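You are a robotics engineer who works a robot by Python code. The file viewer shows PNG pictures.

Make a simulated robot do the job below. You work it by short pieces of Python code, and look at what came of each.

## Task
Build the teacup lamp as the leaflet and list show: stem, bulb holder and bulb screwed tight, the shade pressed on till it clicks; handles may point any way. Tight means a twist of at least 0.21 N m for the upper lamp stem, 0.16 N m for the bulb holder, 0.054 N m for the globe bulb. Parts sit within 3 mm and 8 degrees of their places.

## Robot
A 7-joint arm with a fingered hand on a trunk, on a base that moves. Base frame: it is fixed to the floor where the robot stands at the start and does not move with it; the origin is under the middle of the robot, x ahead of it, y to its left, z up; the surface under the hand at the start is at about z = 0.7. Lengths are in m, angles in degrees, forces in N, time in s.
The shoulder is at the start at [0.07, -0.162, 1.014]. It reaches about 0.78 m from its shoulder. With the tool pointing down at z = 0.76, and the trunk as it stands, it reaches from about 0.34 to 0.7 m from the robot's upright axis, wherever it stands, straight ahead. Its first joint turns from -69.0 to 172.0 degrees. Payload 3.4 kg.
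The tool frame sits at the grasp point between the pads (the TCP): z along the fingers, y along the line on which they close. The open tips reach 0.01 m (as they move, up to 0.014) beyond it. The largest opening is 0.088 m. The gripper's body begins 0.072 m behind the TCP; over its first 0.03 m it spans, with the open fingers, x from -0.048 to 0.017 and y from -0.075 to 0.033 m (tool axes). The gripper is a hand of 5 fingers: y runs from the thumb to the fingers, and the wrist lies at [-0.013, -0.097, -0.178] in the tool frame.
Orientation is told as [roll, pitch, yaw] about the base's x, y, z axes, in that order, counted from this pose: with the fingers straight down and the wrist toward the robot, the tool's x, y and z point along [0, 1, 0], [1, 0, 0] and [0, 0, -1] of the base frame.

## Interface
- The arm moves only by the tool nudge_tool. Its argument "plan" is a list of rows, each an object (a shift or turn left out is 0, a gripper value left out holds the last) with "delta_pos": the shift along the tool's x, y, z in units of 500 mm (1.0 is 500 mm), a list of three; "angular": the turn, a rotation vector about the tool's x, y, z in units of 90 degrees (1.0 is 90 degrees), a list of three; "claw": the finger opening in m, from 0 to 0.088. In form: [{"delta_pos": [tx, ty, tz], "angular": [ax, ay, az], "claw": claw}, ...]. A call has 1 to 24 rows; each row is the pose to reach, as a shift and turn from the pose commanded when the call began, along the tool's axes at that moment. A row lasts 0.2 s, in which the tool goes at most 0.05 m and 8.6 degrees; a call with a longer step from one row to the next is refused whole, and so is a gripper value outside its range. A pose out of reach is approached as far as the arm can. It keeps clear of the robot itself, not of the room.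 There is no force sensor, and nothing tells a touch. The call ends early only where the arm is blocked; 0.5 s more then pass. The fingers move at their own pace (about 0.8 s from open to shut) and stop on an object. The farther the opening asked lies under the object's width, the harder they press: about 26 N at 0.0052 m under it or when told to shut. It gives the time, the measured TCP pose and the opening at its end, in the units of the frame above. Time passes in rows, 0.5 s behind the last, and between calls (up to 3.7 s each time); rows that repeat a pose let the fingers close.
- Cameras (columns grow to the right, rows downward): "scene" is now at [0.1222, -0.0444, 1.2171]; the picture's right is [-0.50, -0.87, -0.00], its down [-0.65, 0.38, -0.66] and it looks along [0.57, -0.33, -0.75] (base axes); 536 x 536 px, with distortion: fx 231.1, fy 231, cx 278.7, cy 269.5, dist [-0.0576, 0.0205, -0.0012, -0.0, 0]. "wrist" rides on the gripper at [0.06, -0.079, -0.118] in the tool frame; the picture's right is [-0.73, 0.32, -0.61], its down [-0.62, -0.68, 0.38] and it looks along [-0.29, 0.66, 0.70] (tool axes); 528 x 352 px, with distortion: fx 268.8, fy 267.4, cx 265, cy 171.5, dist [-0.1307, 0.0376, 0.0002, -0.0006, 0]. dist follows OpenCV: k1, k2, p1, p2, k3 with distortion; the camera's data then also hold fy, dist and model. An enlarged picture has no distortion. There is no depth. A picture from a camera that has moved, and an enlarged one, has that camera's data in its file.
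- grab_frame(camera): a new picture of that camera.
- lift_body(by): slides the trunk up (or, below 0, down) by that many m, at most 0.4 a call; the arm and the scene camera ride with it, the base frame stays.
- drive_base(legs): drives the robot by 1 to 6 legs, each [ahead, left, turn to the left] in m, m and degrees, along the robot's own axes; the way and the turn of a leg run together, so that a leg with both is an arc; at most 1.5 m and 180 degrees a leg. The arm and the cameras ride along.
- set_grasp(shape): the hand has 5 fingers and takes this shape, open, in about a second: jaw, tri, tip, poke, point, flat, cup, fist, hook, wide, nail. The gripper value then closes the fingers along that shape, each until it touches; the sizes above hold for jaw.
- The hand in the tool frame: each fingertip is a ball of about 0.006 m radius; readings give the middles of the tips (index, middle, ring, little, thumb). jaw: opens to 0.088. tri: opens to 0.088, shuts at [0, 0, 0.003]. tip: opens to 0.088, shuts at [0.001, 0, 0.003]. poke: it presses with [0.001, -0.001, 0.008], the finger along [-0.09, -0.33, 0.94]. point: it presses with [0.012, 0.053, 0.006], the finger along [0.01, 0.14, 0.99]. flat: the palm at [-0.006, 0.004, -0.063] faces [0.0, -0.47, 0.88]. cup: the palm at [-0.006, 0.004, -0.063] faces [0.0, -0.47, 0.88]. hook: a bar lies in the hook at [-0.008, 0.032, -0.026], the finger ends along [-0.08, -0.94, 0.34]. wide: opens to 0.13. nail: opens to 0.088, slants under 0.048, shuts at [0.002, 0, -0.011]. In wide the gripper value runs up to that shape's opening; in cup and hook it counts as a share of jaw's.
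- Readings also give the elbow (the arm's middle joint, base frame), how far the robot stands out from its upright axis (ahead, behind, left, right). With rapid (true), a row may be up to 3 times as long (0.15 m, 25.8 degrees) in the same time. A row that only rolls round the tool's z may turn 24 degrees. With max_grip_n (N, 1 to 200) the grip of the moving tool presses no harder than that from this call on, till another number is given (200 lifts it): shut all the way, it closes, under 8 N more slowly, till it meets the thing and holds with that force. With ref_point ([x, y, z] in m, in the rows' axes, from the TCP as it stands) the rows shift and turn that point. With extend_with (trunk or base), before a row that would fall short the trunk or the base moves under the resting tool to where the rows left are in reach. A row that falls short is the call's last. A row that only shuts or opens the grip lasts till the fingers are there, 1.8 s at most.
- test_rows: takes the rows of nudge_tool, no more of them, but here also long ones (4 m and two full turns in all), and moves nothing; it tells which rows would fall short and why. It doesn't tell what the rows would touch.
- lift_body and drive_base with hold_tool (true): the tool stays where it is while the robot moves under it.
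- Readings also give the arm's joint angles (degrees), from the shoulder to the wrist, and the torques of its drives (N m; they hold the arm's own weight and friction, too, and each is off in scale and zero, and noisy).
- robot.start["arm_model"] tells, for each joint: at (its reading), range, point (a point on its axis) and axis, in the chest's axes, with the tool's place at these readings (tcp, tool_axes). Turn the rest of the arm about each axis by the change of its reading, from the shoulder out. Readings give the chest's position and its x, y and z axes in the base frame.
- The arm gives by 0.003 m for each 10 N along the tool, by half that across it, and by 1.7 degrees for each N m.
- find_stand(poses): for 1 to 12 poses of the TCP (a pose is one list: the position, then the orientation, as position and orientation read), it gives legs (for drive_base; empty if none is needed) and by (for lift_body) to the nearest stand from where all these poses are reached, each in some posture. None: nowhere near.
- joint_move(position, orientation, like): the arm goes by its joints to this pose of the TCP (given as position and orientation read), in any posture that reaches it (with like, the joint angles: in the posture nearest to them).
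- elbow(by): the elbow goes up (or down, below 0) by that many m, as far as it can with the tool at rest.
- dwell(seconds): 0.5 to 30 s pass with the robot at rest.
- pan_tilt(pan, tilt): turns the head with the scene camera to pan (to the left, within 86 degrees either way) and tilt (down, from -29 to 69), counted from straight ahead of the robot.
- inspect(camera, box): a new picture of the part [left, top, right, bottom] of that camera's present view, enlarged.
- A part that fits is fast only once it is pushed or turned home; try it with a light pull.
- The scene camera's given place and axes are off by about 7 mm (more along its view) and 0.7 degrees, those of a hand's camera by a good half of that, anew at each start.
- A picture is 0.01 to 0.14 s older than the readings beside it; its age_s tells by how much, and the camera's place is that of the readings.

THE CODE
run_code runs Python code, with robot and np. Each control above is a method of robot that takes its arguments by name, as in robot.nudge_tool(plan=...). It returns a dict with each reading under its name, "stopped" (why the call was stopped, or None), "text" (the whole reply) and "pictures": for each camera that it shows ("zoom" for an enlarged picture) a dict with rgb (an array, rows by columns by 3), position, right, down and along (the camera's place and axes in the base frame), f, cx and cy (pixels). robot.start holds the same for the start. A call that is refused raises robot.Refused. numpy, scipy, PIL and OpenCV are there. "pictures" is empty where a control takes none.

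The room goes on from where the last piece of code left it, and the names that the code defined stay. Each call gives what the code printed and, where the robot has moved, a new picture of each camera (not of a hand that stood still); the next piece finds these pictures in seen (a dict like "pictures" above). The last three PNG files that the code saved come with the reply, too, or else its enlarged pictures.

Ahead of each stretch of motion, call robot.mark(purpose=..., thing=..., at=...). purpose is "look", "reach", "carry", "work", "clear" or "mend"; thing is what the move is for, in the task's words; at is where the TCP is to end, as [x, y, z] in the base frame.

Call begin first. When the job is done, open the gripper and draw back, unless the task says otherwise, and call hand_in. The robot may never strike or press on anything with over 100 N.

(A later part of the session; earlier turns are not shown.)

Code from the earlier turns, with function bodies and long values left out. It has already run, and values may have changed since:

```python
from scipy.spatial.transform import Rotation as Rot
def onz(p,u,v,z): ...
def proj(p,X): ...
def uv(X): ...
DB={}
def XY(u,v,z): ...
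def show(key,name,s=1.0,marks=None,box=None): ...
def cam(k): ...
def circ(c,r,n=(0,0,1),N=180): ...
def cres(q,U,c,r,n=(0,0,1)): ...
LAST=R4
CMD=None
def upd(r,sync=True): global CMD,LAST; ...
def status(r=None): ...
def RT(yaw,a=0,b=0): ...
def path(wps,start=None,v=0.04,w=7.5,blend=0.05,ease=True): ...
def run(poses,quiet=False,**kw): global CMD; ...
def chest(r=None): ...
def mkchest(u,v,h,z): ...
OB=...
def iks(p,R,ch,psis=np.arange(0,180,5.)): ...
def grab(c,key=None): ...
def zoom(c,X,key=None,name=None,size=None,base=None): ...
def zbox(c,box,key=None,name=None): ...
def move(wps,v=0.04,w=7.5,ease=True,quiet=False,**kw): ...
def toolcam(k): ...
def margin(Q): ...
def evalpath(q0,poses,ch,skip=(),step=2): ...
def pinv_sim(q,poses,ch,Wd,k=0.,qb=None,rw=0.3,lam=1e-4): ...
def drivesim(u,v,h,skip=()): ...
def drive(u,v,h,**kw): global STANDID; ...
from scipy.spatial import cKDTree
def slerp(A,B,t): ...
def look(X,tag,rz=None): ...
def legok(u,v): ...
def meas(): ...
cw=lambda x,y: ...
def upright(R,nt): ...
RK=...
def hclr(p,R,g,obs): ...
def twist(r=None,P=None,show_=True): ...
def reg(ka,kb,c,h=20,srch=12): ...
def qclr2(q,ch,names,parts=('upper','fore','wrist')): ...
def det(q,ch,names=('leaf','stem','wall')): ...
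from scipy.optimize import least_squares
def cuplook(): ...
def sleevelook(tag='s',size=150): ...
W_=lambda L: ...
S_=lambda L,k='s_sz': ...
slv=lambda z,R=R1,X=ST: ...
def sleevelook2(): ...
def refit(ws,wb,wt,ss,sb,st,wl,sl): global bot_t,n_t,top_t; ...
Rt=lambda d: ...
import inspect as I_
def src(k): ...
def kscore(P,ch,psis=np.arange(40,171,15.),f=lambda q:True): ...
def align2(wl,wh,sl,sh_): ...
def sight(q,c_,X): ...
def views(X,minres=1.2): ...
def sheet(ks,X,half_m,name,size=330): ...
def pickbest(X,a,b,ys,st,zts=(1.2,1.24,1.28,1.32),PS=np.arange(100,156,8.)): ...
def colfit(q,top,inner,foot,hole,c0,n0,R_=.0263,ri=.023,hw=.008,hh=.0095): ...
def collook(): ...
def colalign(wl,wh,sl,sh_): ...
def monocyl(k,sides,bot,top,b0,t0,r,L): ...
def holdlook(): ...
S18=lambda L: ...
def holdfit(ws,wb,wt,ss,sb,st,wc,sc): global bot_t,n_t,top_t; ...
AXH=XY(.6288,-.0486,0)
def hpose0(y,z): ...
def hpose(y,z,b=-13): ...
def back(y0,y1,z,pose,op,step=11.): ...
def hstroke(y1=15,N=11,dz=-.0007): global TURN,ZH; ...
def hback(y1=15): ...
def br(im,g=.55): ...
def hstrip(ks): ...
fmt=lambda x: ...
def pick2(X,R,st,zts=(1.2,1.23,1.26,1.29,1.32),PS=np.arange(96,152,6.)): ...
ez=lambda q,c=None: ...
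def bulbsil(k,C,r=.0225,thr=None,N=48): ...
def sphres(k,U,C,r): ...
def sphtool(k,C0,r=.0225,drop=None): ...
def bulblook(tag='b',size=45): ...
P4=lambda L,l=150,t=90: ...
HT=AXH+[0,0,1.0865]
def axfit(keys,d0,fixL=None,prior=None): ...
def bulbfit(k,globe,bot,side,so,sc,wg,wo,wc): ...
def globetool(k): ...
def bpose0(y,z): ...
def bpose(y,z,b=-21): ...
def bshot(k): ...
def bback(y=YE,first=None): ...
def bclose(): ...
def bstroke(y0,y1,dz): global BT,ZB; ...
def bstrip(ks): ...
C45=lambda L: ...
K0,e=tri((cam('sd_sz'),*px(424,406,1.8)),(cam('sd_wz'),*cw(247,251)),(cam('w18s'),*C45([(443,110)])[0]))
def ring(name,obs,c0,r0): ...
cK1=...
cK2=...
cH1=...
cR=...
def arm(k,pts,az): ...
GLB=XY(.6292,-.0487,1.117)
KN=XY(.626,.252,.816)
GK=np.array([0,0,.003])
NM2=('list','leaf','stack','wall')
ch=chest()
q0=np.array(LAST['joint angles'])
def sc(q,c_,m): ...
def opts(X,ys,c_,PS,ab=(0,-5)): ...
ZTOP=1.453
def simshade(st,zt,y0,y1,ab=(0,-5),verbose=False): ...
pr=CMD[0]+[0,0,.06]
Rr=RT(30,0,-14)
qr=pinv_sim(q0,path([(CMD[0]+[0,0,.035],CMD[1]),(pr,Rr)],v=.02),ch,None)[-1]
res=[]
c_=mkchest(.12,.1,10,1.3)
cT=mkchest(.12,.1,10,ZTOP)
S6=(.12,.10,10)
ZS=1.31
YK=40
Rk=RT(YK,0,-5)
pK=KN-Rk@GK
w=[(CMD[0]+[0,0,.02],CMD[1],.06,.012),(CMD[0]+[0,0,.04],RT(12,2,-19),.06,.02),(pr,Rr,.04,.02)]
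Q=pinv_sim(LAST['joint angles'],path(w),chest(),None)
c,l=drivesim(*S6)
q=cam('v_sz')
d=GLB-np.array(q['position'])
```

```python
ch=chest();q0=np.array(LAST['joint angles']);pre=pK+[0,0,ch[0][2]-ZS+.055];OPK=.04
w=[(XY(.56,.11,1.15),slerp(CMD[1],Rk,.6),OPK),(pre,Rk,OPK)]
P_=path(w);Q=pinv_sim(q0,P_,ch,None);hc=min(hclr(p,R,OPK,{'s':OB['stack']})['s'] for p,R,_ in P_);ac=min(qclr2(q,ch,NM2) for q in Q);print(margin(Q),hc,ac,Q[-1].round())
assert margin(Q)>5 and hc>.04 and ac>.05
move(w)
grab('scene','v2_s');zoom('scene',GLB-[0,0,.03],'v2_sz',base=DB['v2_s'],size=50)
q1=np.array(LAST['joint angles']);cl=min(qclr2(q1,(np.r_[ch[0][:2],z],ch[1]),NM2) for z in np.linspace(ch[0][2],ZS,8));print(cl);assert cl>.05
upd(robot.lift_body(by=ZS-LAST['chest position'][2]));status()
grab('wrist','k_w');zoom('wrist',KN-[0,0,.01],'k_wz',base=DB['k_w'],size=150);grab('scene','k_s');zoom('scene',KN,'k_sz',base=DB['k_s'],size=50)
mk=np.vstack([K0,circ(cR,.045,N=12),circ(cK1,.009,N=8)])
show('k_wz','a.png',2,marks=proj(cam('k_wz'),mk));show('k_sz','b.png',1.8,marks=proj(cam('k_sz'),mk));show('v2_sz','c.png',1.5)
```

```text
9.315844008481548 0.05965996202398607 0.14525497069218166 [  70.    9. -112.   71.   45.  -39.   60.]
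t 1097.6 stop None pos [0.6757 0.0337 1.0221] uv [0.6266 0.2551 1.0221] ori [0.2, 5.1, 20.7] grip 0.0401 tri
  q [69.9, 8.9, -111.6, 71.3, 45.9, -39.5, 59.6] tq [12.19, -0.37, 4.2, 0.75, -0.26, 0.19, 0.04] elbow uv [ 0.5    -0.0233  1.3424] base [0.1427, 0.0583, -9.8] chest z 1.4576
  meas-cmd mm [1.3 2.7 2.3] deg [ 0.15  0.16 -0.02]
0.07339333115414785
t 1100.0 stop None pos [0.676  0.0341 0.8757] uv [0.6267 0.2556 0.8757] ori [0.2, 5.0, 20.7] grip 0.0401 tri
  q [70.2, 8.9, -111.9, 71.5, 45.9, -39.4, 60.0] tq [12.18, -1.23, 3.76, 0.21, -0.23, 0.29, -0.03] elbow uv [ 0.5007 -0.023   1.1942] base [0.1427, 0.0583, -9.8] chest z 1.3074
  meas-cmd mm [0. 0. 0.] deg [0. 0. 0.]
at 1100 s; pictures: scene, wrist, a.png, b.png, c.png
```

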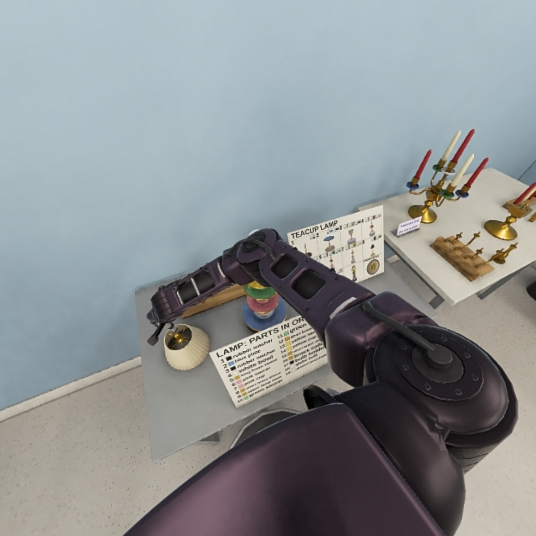

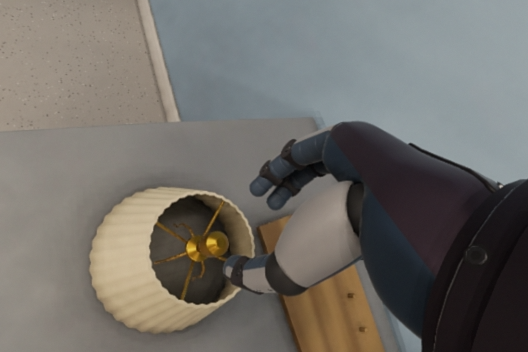

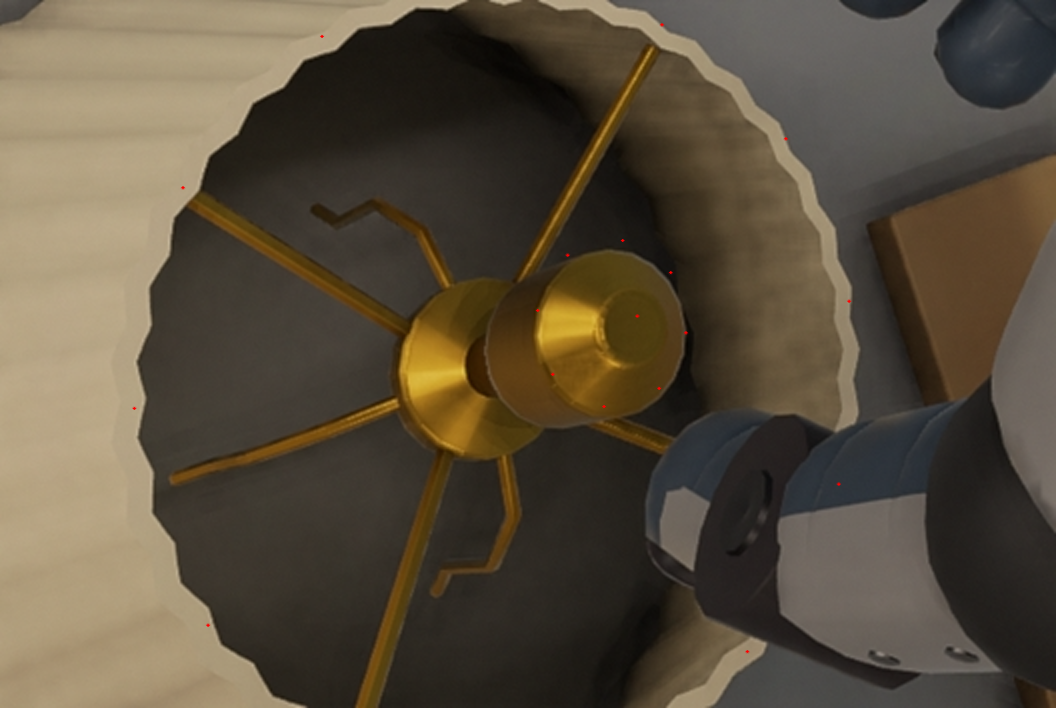

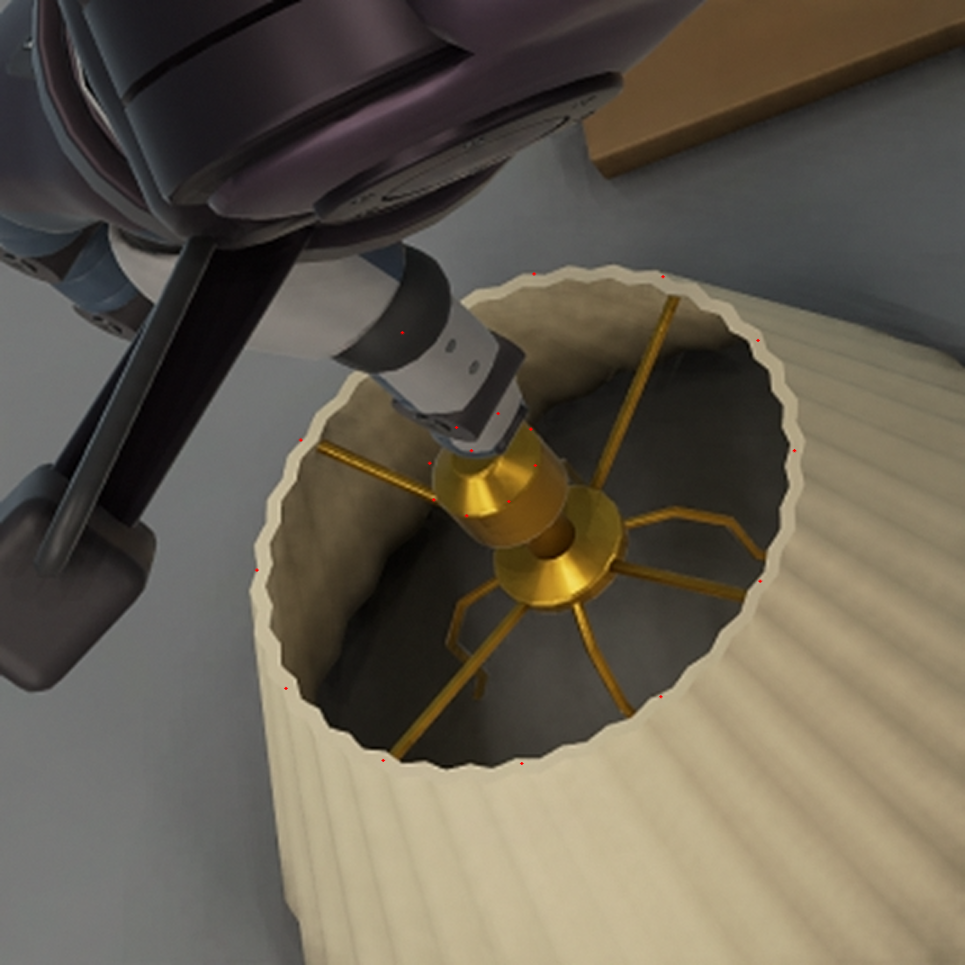

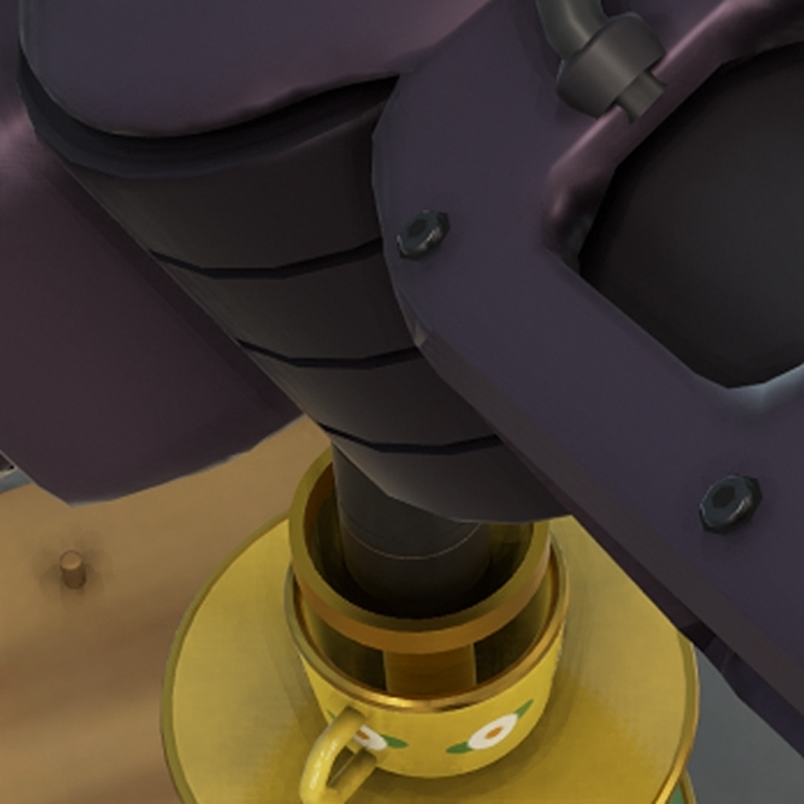

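```python
Kt=onz(cam('k_wz'),*cw(636,326),K0[2]);print(uv(Kt));KN=np.r_[(Kt[:2]*.7+K0[:2]*.3),.8155];pK=KN-Rk@GK
w=[(pK+[0,0,.028],Rk,.036,.016),(pK,Rk,.034,.009)]
ch=chest();Q=pinv_sim(LAST['joint angles'],path(w),ch,None);ac=min(qclr2(q,ch,NM2) for q in Q);print(ac,margin(Q));assert ac>.05
move(w)
grab('wrist','k_w');zbox('wrist',[150,160,330,300],'k_wz');grab('scene','k_s');zoom('scene',KN,'k_sz',base=DB['k_s'],size=50)
mk=np.vstack([K0,circ(cR,.045,N=12),circ(cK1,.009,N=8)])
show('k_wz','a.png',2,marks=proj(cam('k_wz'),mk));show('k_sz','b.png',1.8,marks=proj(cam('k_sz'),mk))
```

```text
[0.6256 0.251  0.828 ]
0.06957026351303078 28.462359259691166
t 1102.4 stop None pos [0.6745 0.0307 0.8206] uv [0.6264 0.2519 0.8206] ori [-0.1, 4.8, 20.6] grip 0.033 tri
  q [62.8, 5.3, -112.2, 59.4, 43.3, -33.0, 57.3] tq [12.52, -0.62, 3.23, 0.83, -0.05, 0.16, -0.05] elbow uv [ 0.4843 -0.0085  1.1577] base [0.1427, 0.0583, -9.8] chest z 1.3074
  meas-cmd mm [0.6 0.2 2.1] deg [-0.02 -0.22 -0.09]
at 1102 s; pictures: scene, wrist, a.png, b.png
```

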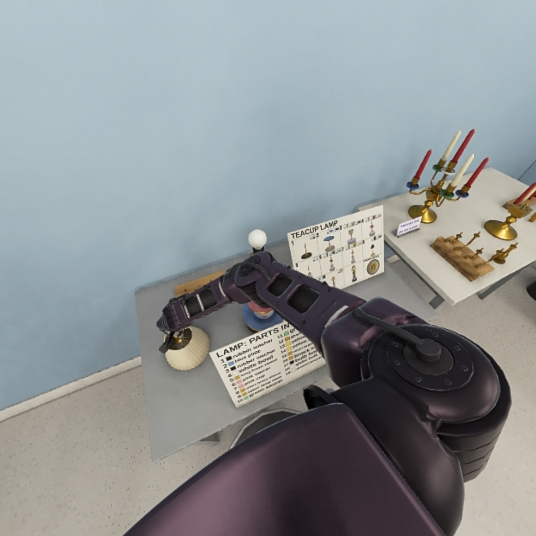

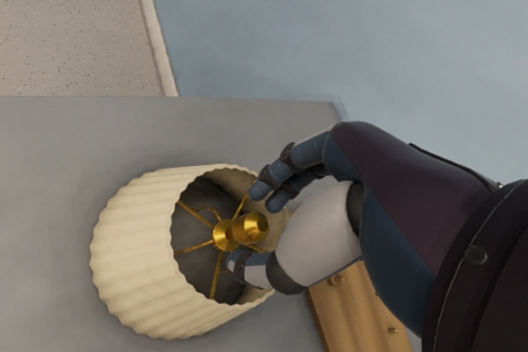

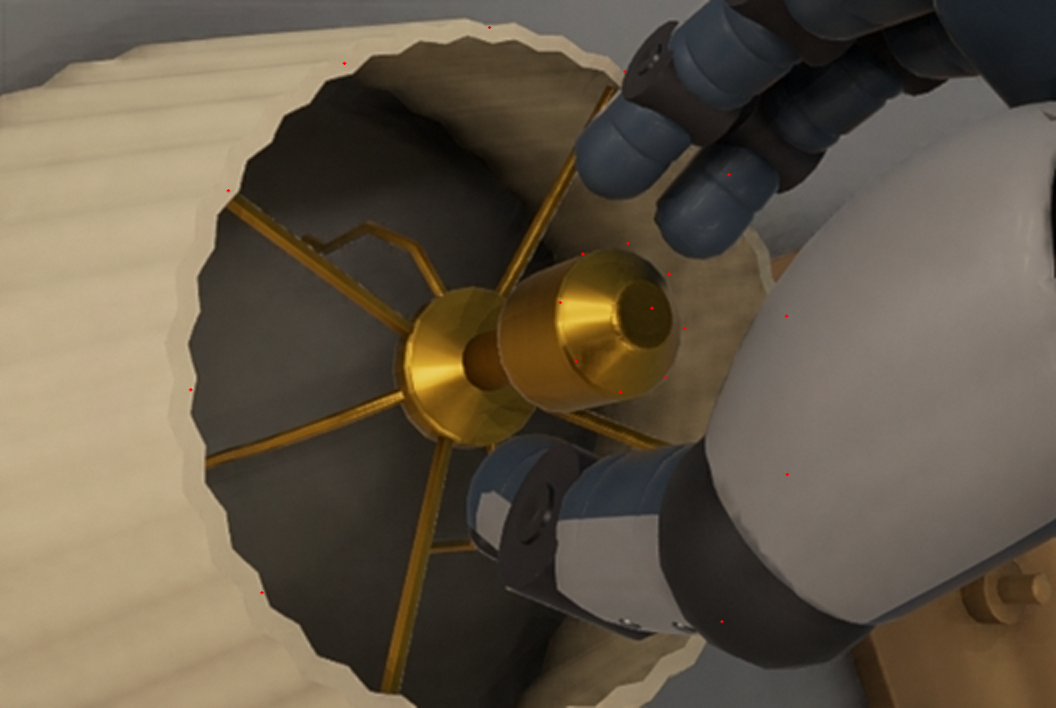

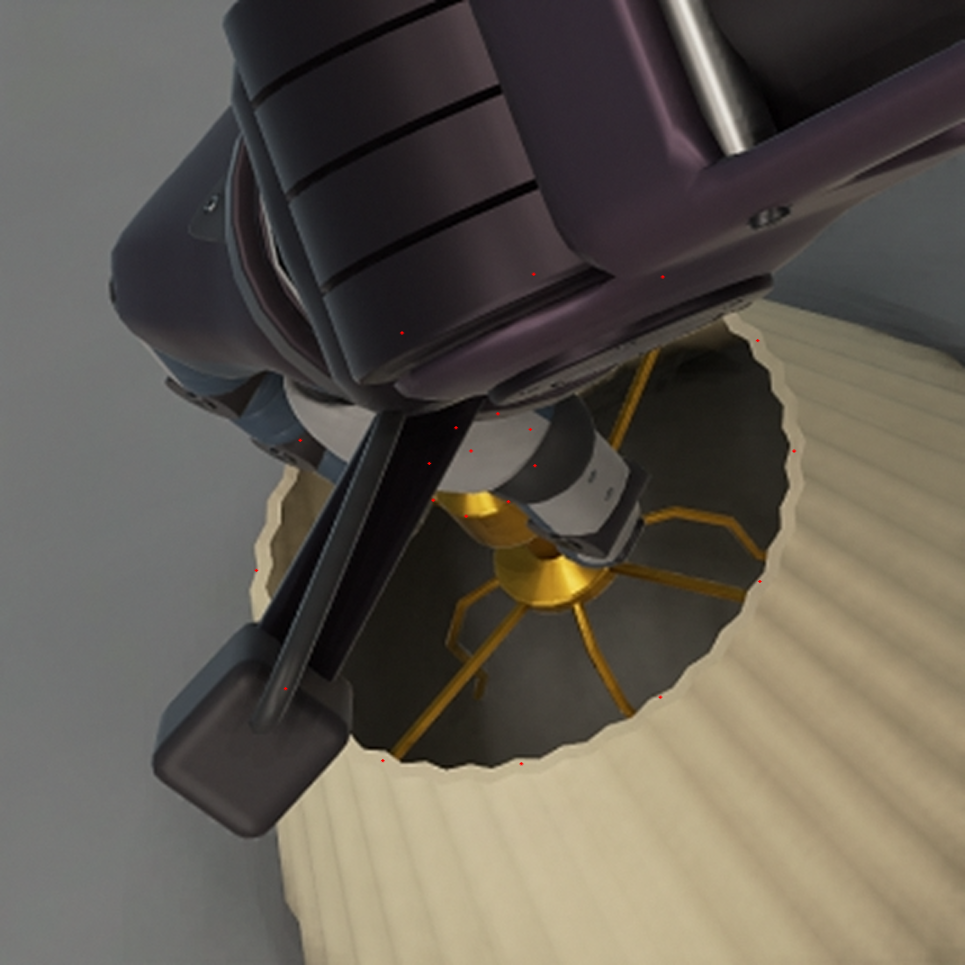

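```python
zoom('scene',GLB-[0,0,.02],'g_sz',base=DB['k_s'],size=45);q=cam('g_sz');d=GLB-np.array(q['position'])
show('g_sz','b.png',1.8,marks=proj(q,np.vstack([circ(GLB,.0225,d/np.linalg.norm(d),N=12),circ(HT,.015,N=12)])))
HS=dict(top=0,cone=K0[2]-cK1[2],kb=K0[2]-cK2[2],hub=K0[2]-cH1[2],rim=K0[2]-cR[2]);RS=dict(top=.004,cone=.009,kb=.009,hub=.011,rim=.0449)
def shadefit(k,pts,t0,n0,marks='a.png'):
    q=toolcam(k);n0=np.array(n0,float);a=np.cross(n0,[1,0,0]);a/=np.linalg.norm(a);b=np.cross(n0,a)
    def un(x): m=n0+x[3]*a+x[4]*b;return x[:3],m/np.linalg.norm(m)
    def f(x):
        t,n=un(x);o=[]
        for nm,U in pts.items():
            U=np.array(W_(U))
            if nm=='c': o+=list((proj(q,t)-U[0])*.00025*2)
            else: o+=list(cres(q,U,t-HS[nm]*n,RS[nm],n))
        return np.array(o)*1000
    s=least_squares(f,np.r_[t0,0,0],x_scale=np.r_[[.001]*3,.02,.02]);t,n=un(s.x);Rm=meas()[1]
    print('knob top in tool mm',(t*1000).round(1),'n',n.round(3),'world tilt deg',np.degrees(uv(Rm@n)[:2]).round(1),'rms %.2f'%np.sqrt(np.mean(s.fun**2)))
    if marks: show(k,marks,2,marks=proj(q,np.vstack([circ(t-HS[nm]*n,RS[nm],n,N=24 if nm=='rim' else 10) for nm in HS])))
    return t,n
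pm,Rm=meas()
sk_t,sn_t=shadefit('k_wz',dict(c=[(643,314)],cone=[(557,320),(570,272),(610,249),(660,275),(679,325),(660,378),(620,398),(575,372)],kb=[(499,335),(508,295),(510,380),(540,408)],hub=[(405,365),(420,315),(465,287),(420,415),(470,445)],
  rim=[(179,350),(193,270),(228,185),(275,115),(335,68),(410,36),(480,27),(560,42),(620,75),(188,440),(218,530),(262,605),(325,668),(770,260),(690,662)]),Rm.T@(K0-pm),Rm.T@[0,0,1.])
print('knob middle in tool',(sk_t-.0121*sn_t)*1000,np.array(LAST['fingertips'])[[0,1,4]])
```

```text
knob top in tool mm [ 0.5 -2.1 -7. ] n [ 0.013 -0.091 -0.996] world tilt deg [-0.9  0.3] rms 0.25
knob middle in tool [ 0.3446 -1.0048  5.0853] [[ 0.0072  0.0231  0.0036]
 [-0.0068  0.023   0.0032]
 [ 0.0006 -0.0232  0.0028]]
at 1102 s; pictures: b.png, a.png
```

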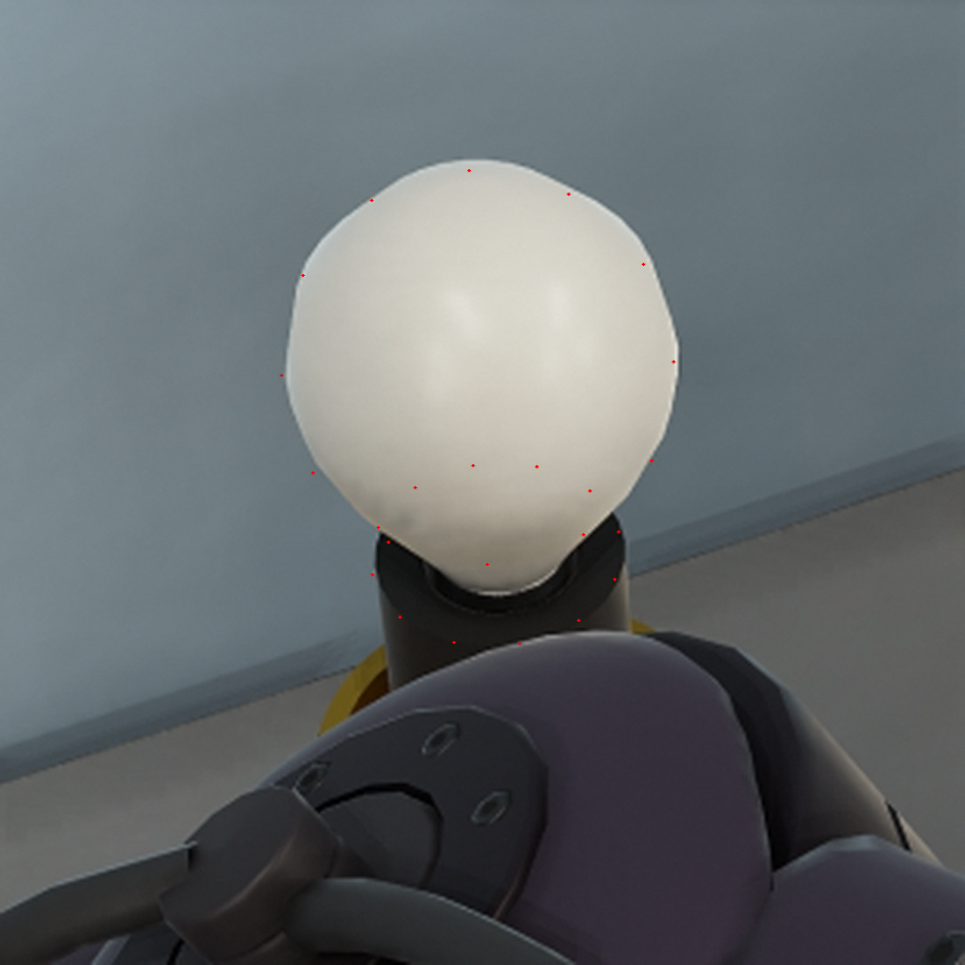

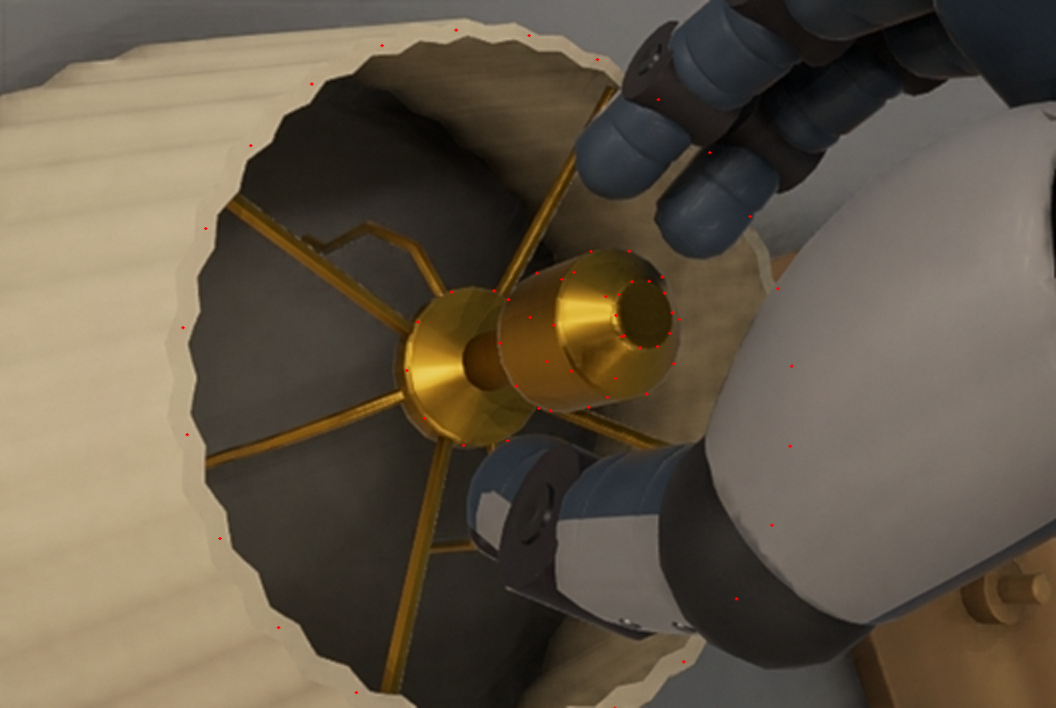

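```python
p2=CMD[0]+[0,0,-.003]
run([(p2+[0,0,.001],Rk,None),(p2,Rk,None),(p2,Rk,0.0)],max_grip_n=10,quiet=True);print(np.array(LAST['fingertips'])[[0,1,4]],LAST['grip_width'],LAST['joint torques'])
assert .005<LAST['grip_width']<.022
grab('wrist','k_w0');zbox('wrist',[150,160,330,300],'k_wz0')
robot.mark(purpose='carry',thing='shade',at=[float(x) for x in np.r_[GLB[:2],1.19]])
move([(p2+[0,0,.012],Rk,0.0,.006),(p2+[0,0,.04],Rk,0.0,.014)]);print(np.array(LAST['fingertips'])[[0,1,4]],LAST['grip_width']);twist()
grab('wrist','k_w');zbox('wrist',[150,160,330,300],'k_wz')
def shmarks(k,name='a.png'): show(k,name,2,marks=proj(toolcam(k),np.vstack([circ(sk_t-HS[nm]*sn_t,RS[nm],sn_t,N=24 if nm=='rim' else 10) for nm in HS])))
shmarks('k_wz');shmarks('k_wz0','b.png')
```

```text
[[ 0.0091  0.0093  0.0035]
 [-0.0066  0.0109  0.0025]
 [-0.0004 -0.0129  0.0025]] 0.0088 [11.98, -1.08, 3.42, 0.8, -0.23, 0.25, 0.05]
t 1106.0 stop None pos [0.6731 0.0301 0.8566] uv [0.6253 0.2509 0.8566] ori [-0.1, 4.9, 20.6] grip 0.0071 tri
  q [67.7, 8.5, -112.0, 68.9, 43.6, -37.8, 60.1] tq [12.85, -0.66, 3.94, 0.59, -0.15, 0.35, -0.03] elbow uv [ 0.4975 -0.0226  1.1832] base [0.1427, 0.0583, -9.8] chest z 1.3079
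  meas-cmd mm [-0.8 -0.4  1.1] deg [-0.06 -0.13 -0.09]
[[ 0.0089  0.0089  0.0041]
 [-0.0083  0.0106  0.0031]
 [ 0.0006 -0.0125  0.0037]] 0.0071
   net tq [ 0.06  0.11 -0.03] side force [-0.7  0.3] clockwise twist -0.06 +- 0.05
at 1106 s; pictures: scene, wrist, a.png, b.png
```

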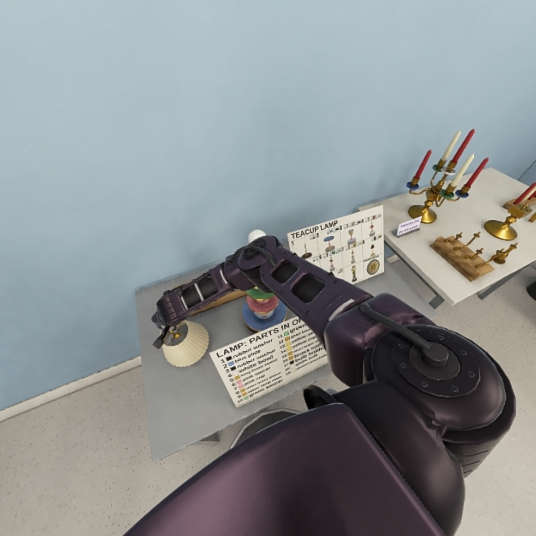

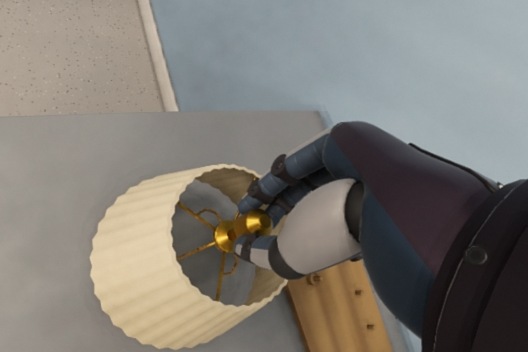

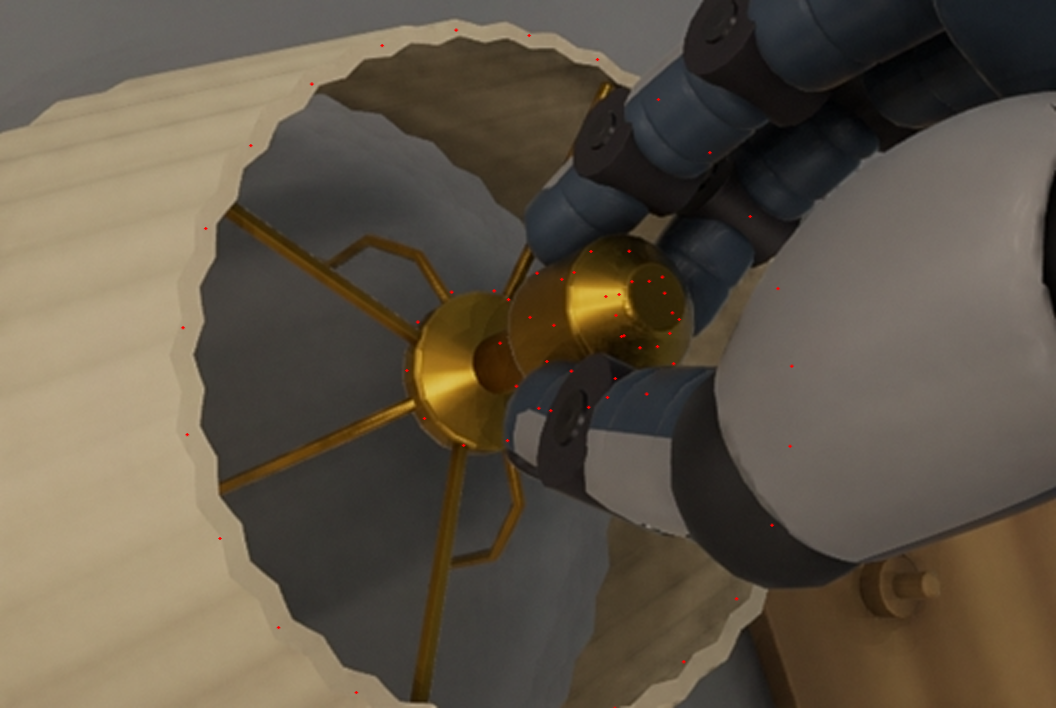

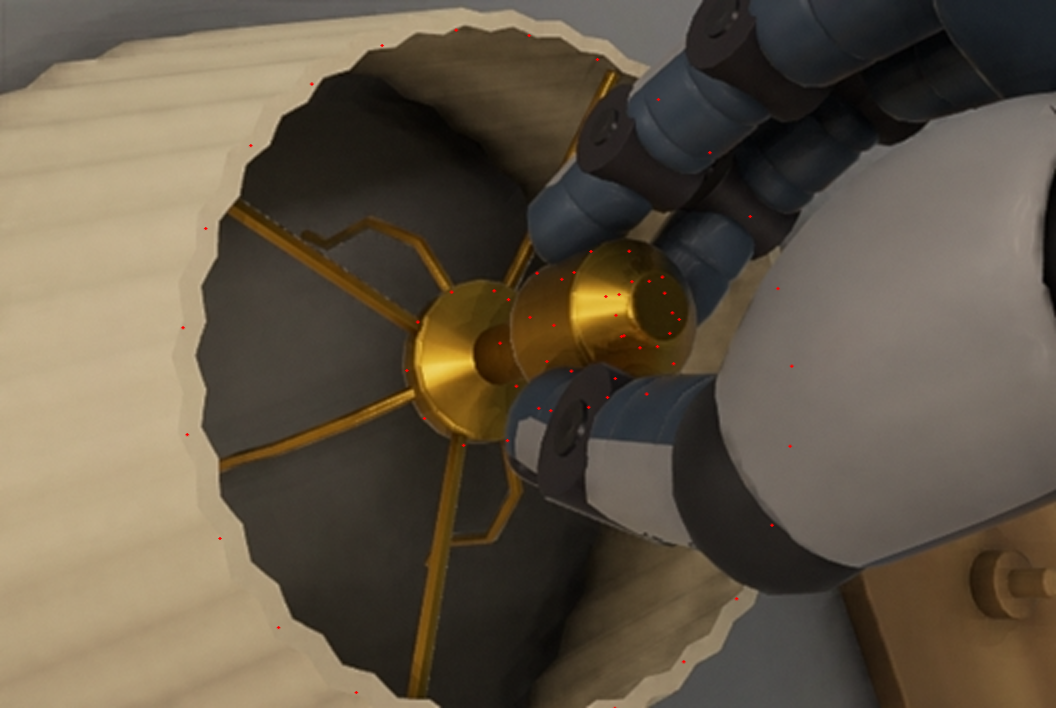

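```python
sk_t,sn_t=shadefit('k_wz',dict(c=[(656,298)],cone=[(567,300),(580,258),(622,234),(668,255),(693,310),(682,355),(582,345)],kb=[(508,330),(520,290),(518,368)],hub=[(415,372),(430,322),(475,292),(430,420),(480,450)],
  rim=[(185,355),(195,275),(226,190),(268,120),(325,70),(395,38),(460,28),(540,42),(620,73),(195,440),(228,540),(275,620),(340,680),(757,600),(705,672)]),sk_t,sn_t)
print('knob middle in tool',(sk_t-.0121*sn_t)*1000)
def shade_pts(t,n): return np.vstack([circ(t-.1285*n,.081,n,N=24),circ(t-.078*n,.064,n,N=16),circ(t-.027*n,.046,n,N=12)])
HELD=shade_pts(sk_t,sn_t);OB.pop('shade',None);RK.pop('shade',None);NMS=NM2
upd(robot.lift_body(by=1.452-LAST['chest position'][2]));status()
ch=chest();q0=np.array(LAST['joint angles']);GLB=XY(.6292,-.0487,1.118)
YP=80;RP_=upright(RT(YP,0,-5),sn_t);print(np.degrees(Rot.from_matrix(RT(YP,0,-5).T@RP_).as_rotvec()))
ph=GLB+[0,0,.0225+.014+.1285]-RP_@sk_t;p0=CMD[0]
w=[(np.r_[(p0*.8+ph*.2)[:2],ph[2]-.1],slerp(CMD[1],RP_,.5),0.0),(np.r_[(p0*.5+ph*.5)[:2],ph[2]+.003],slerp(CMD[1],RP_,.8),0.0),(ph,RP_,0.0,.02)]
P_=path(w,v=.03);Q,m,w_,e=evalpath(q0,P_,ch,('lamp',),1);print(uv(ph),Q[-1].round(),m,w_,e,len(P_))
print([round(float(cKDTree(OB['stack']).query(p+HELD@R.T)[0].min()),3) for p,R,_ in P_])
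```

```text
knob top in tool mm [  1.6  -1.7 -10.6] n [ 0.042 -0.038 -0.998] world tilt deg [0.5 3.6] rms 0.27
knob middle in tool [ 1.103  -1.2514  1.4761]
t 1108.4 stop None pos [0.674  0.0299 1.0016] uv [0.6262 0.251  1.0016] ori [0.0, 4.9, 20.7] grip 0.0055 tri
  q [67.9, 8.4, -112.6, 68.8, 43.8, -37.4, 60.4] tq [13.1, -0.48, 4.0, 0.74, -0.23, 0.15, 0.07] elbow uv [ 0.4966 -0.0224  1.3265] base [0.1427, 0.0583, -9.8] chest z 1.4542
  meas-cmd mm [0. 0. 0.] deg [0. 0. 0.]
[-2.8244  2.3717 -0.2075]
[ 0.6306 -0.0476  1.2723] [ 100.   64. -103.   95.  121.  -61.  -48.] 20 (0.018, 'globe', 'held') 0.0001 21
[0.155, 0.146, 0.138, 0.129, 0.12, 0.116, 0.117, 0.117, 0.105, 0.085, 0.069, 0.056, 0.044, 0.03, 0.021, 0.018, 0.024, 0.037, 0.051, 0.062, 0.067]
at 1108 s; pictures: scene, wrist, a.png
```

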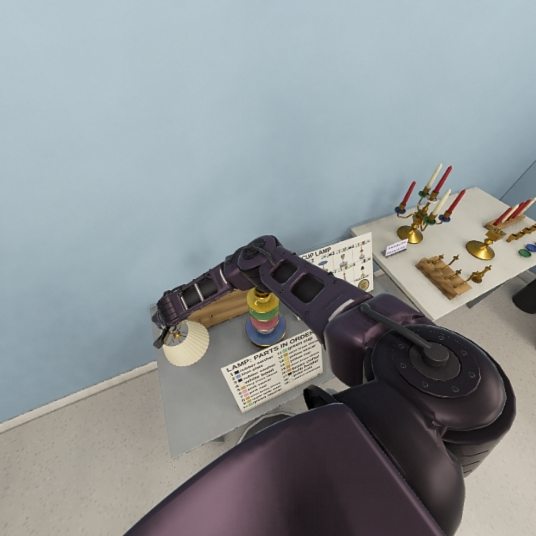

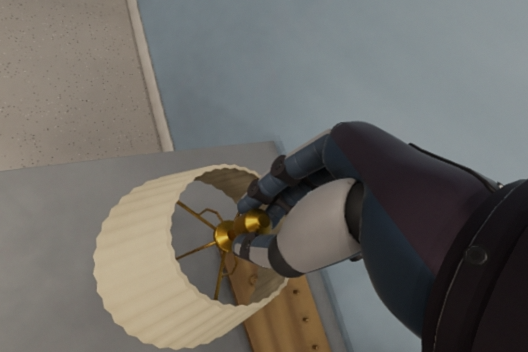

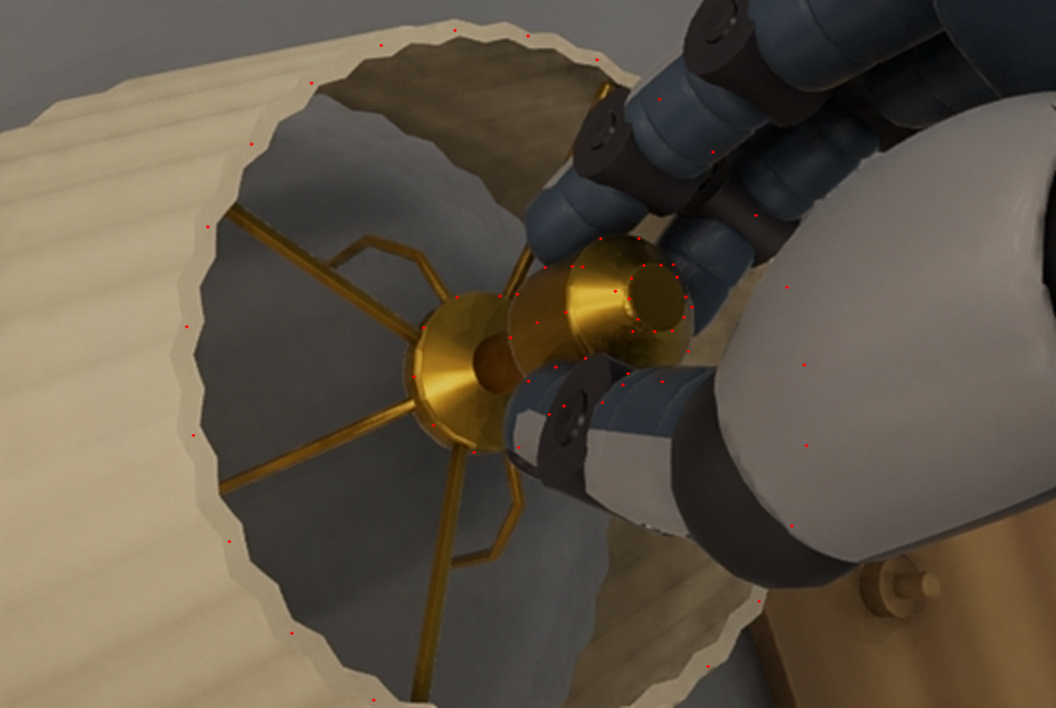

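```python
print(np.array(LAST['fingertips'])[[0,1,4]],LAST['grip_width'])
DB['k_wz1']=DB['k_wz'];zbox('wrist',[150,160,330,300],'k_wz');shmarks('k_wz')
for c in ((328,150),(238,186),(200,200),(290,110),(260,215)): print(c,reg('k_wz1','k_wz',c))
```

```text
[[ 0.0087  0.0101  0.005 ]
 [-0.0083  0.0106  0.0031]
 [ 0.0006 -0.0125  0.0037]] 0.0055
(328, 150) (array([-3.125, -1.25 ]), 0.98)
(238, 186) (array([0.375, 0.   ]), 0.99)
(200, 200) (array([ 0.375, -1.   ]), 0.9)
(290, 110) (array([-2.625,  0.25 ]), 0.97)
(260, 215) (array([-3.   , -1.625]), 0.95)
at 1108 s; pictures: a.png
```

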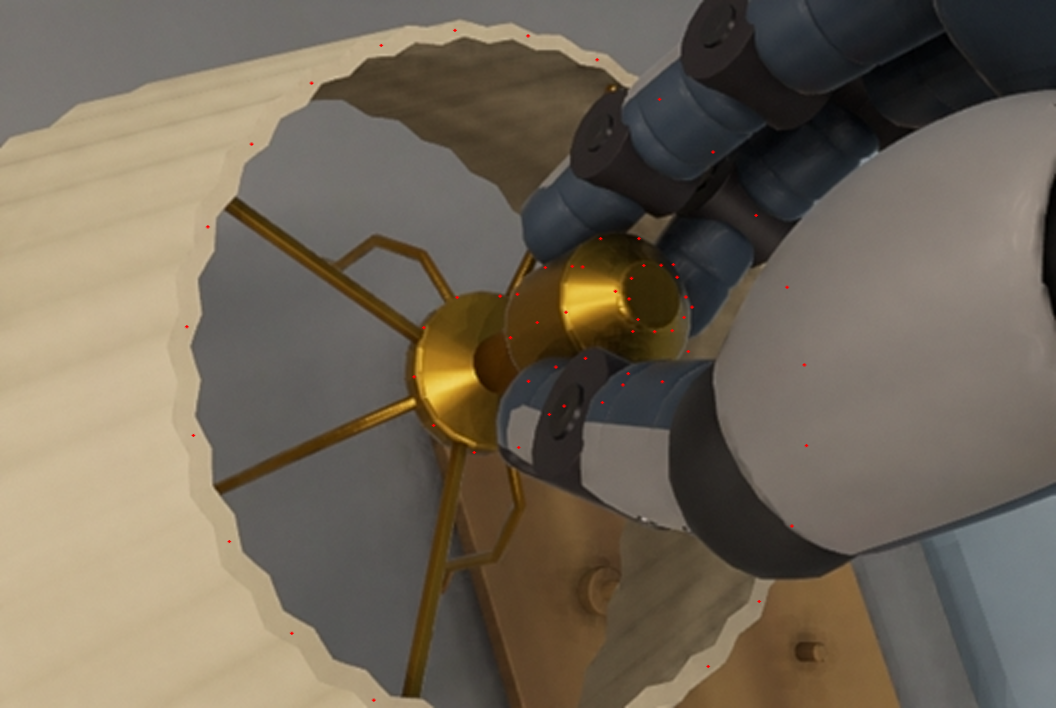

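```python
sk_t,sn_t=shadefit('k_wz',dict(c=[(650,296)],cone=[(561,298),(575,256),(618,232),(664,253),(689,308),(678,352),(576,342)],kb=[(504,328),(516,289),(514,366)],hub=[(416,372),(431,322),(476,292),(431,420),(481,450)],
  rim=[(180,350),(191,270),(222,188),(266,118),(325,69),(395,38),(460,28),(540,43),(620,75),(188,440),(220,538),(268,620),(332,680),(762,595),(705,672)]),sk_t,sn_t,marks=None)
HELD=shade_pts(sk_t,sn_t);RP_=upright(RT(YP,0,-5),sn_t);ph=GLB+[0,0,.0225+.012+.1285]-RP_@sk_t;p0=CMD[0]
w=[(np.r_[(p0*.8+ph*.2)[:2],ph[2]-.09],slerp(CMD[1],RP_,.5),0.0),(np.r_[(p0*.52+ph*.48)[:2],ph[2]+.012],slerp(CMD[1],RP_,.8),0.0),(np.r_[(p0*.15+ph*.85)[:2],ph[2]+.01],RP_,0.0),(ph,RP_,0.0,.018)]
P_=path(w,v=.03);Q,m,w_,e=evalpath(q0,P_,ch,('lamp',),1);print(uv(ph),Q[-1].round(),m,w_,e,len(P_));assert m>10 and w_[0]>.018
move(w,v=.03);print(np.array(LAST['fingertips'])[[0,1,4]],LAST['grip_width'])
def shlook(tag='k',size=70):
    pm,Rm=meas();grab('wrist',tag+'_w');zbox('wrist',[150,160,330,300],tag+'_wz');grab('scene',tag+'_s');zoom('scene',pm+Rm@(sk_t-.05*sn_t),tag+'_sz',base=DB[tag+'_s'],size=size);shmarks(tag+'_wz')
    t,n=pm+Rm@sk_t,Rm@sn_t;show(tag+'_sz','b.png',1.8,marks=proj(cam(tag+'_sz'),np.vstack([t,circ(t-HS['rim']*n,.045,n,N=16),circ(t-.1285*n,.08,n,N=16),circ(t-HS['hub']*n,.011,n,N=8)])))
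shlook()
```

```text
knob top in tool mm [  2.5  -2.1 -10.7] n [ 0.062 -0.043 -0.997] world tilt deg [-0.5  4.3] rms 0.33
[ 0.6313 -0.0474  1.2701] [  98.   64. -102.   94.  121.  -62.  -48.] 19 (0.025, 'globe', 'held') 0.0001 19
t 1112.6 stop None pos [ 0.5795 -0.2535  1.2696] uv [ 0.6307 -0.0477  1.2696] ori [3.5, 2.5, 60.6] grip 0.0059 tri
  q [96.8, 63.3, -99.7, 94.1, 119.5, -63.0, -46.2] tq [10.27, -1.58, 4.91, 0.09, 0.36, 0.27, 0.01] elbow uv [ 0.4196 -0.2818  1.4682] base [0.1427, 0.0583, -9.8] chest z 1.4522
  meas-cmd mm [-0.6 -0.1 -0.5] deg [-0.06 -0.06 -0.33]
[[ 0.0074  0.0091  0.0038]
 [-0.0066  0.0099  0.0024]
 [ 0.0006 -0.0125  0.0037]] 0.0059
at 1113 s; pictures: scene, wrist, a.png, b.png
```

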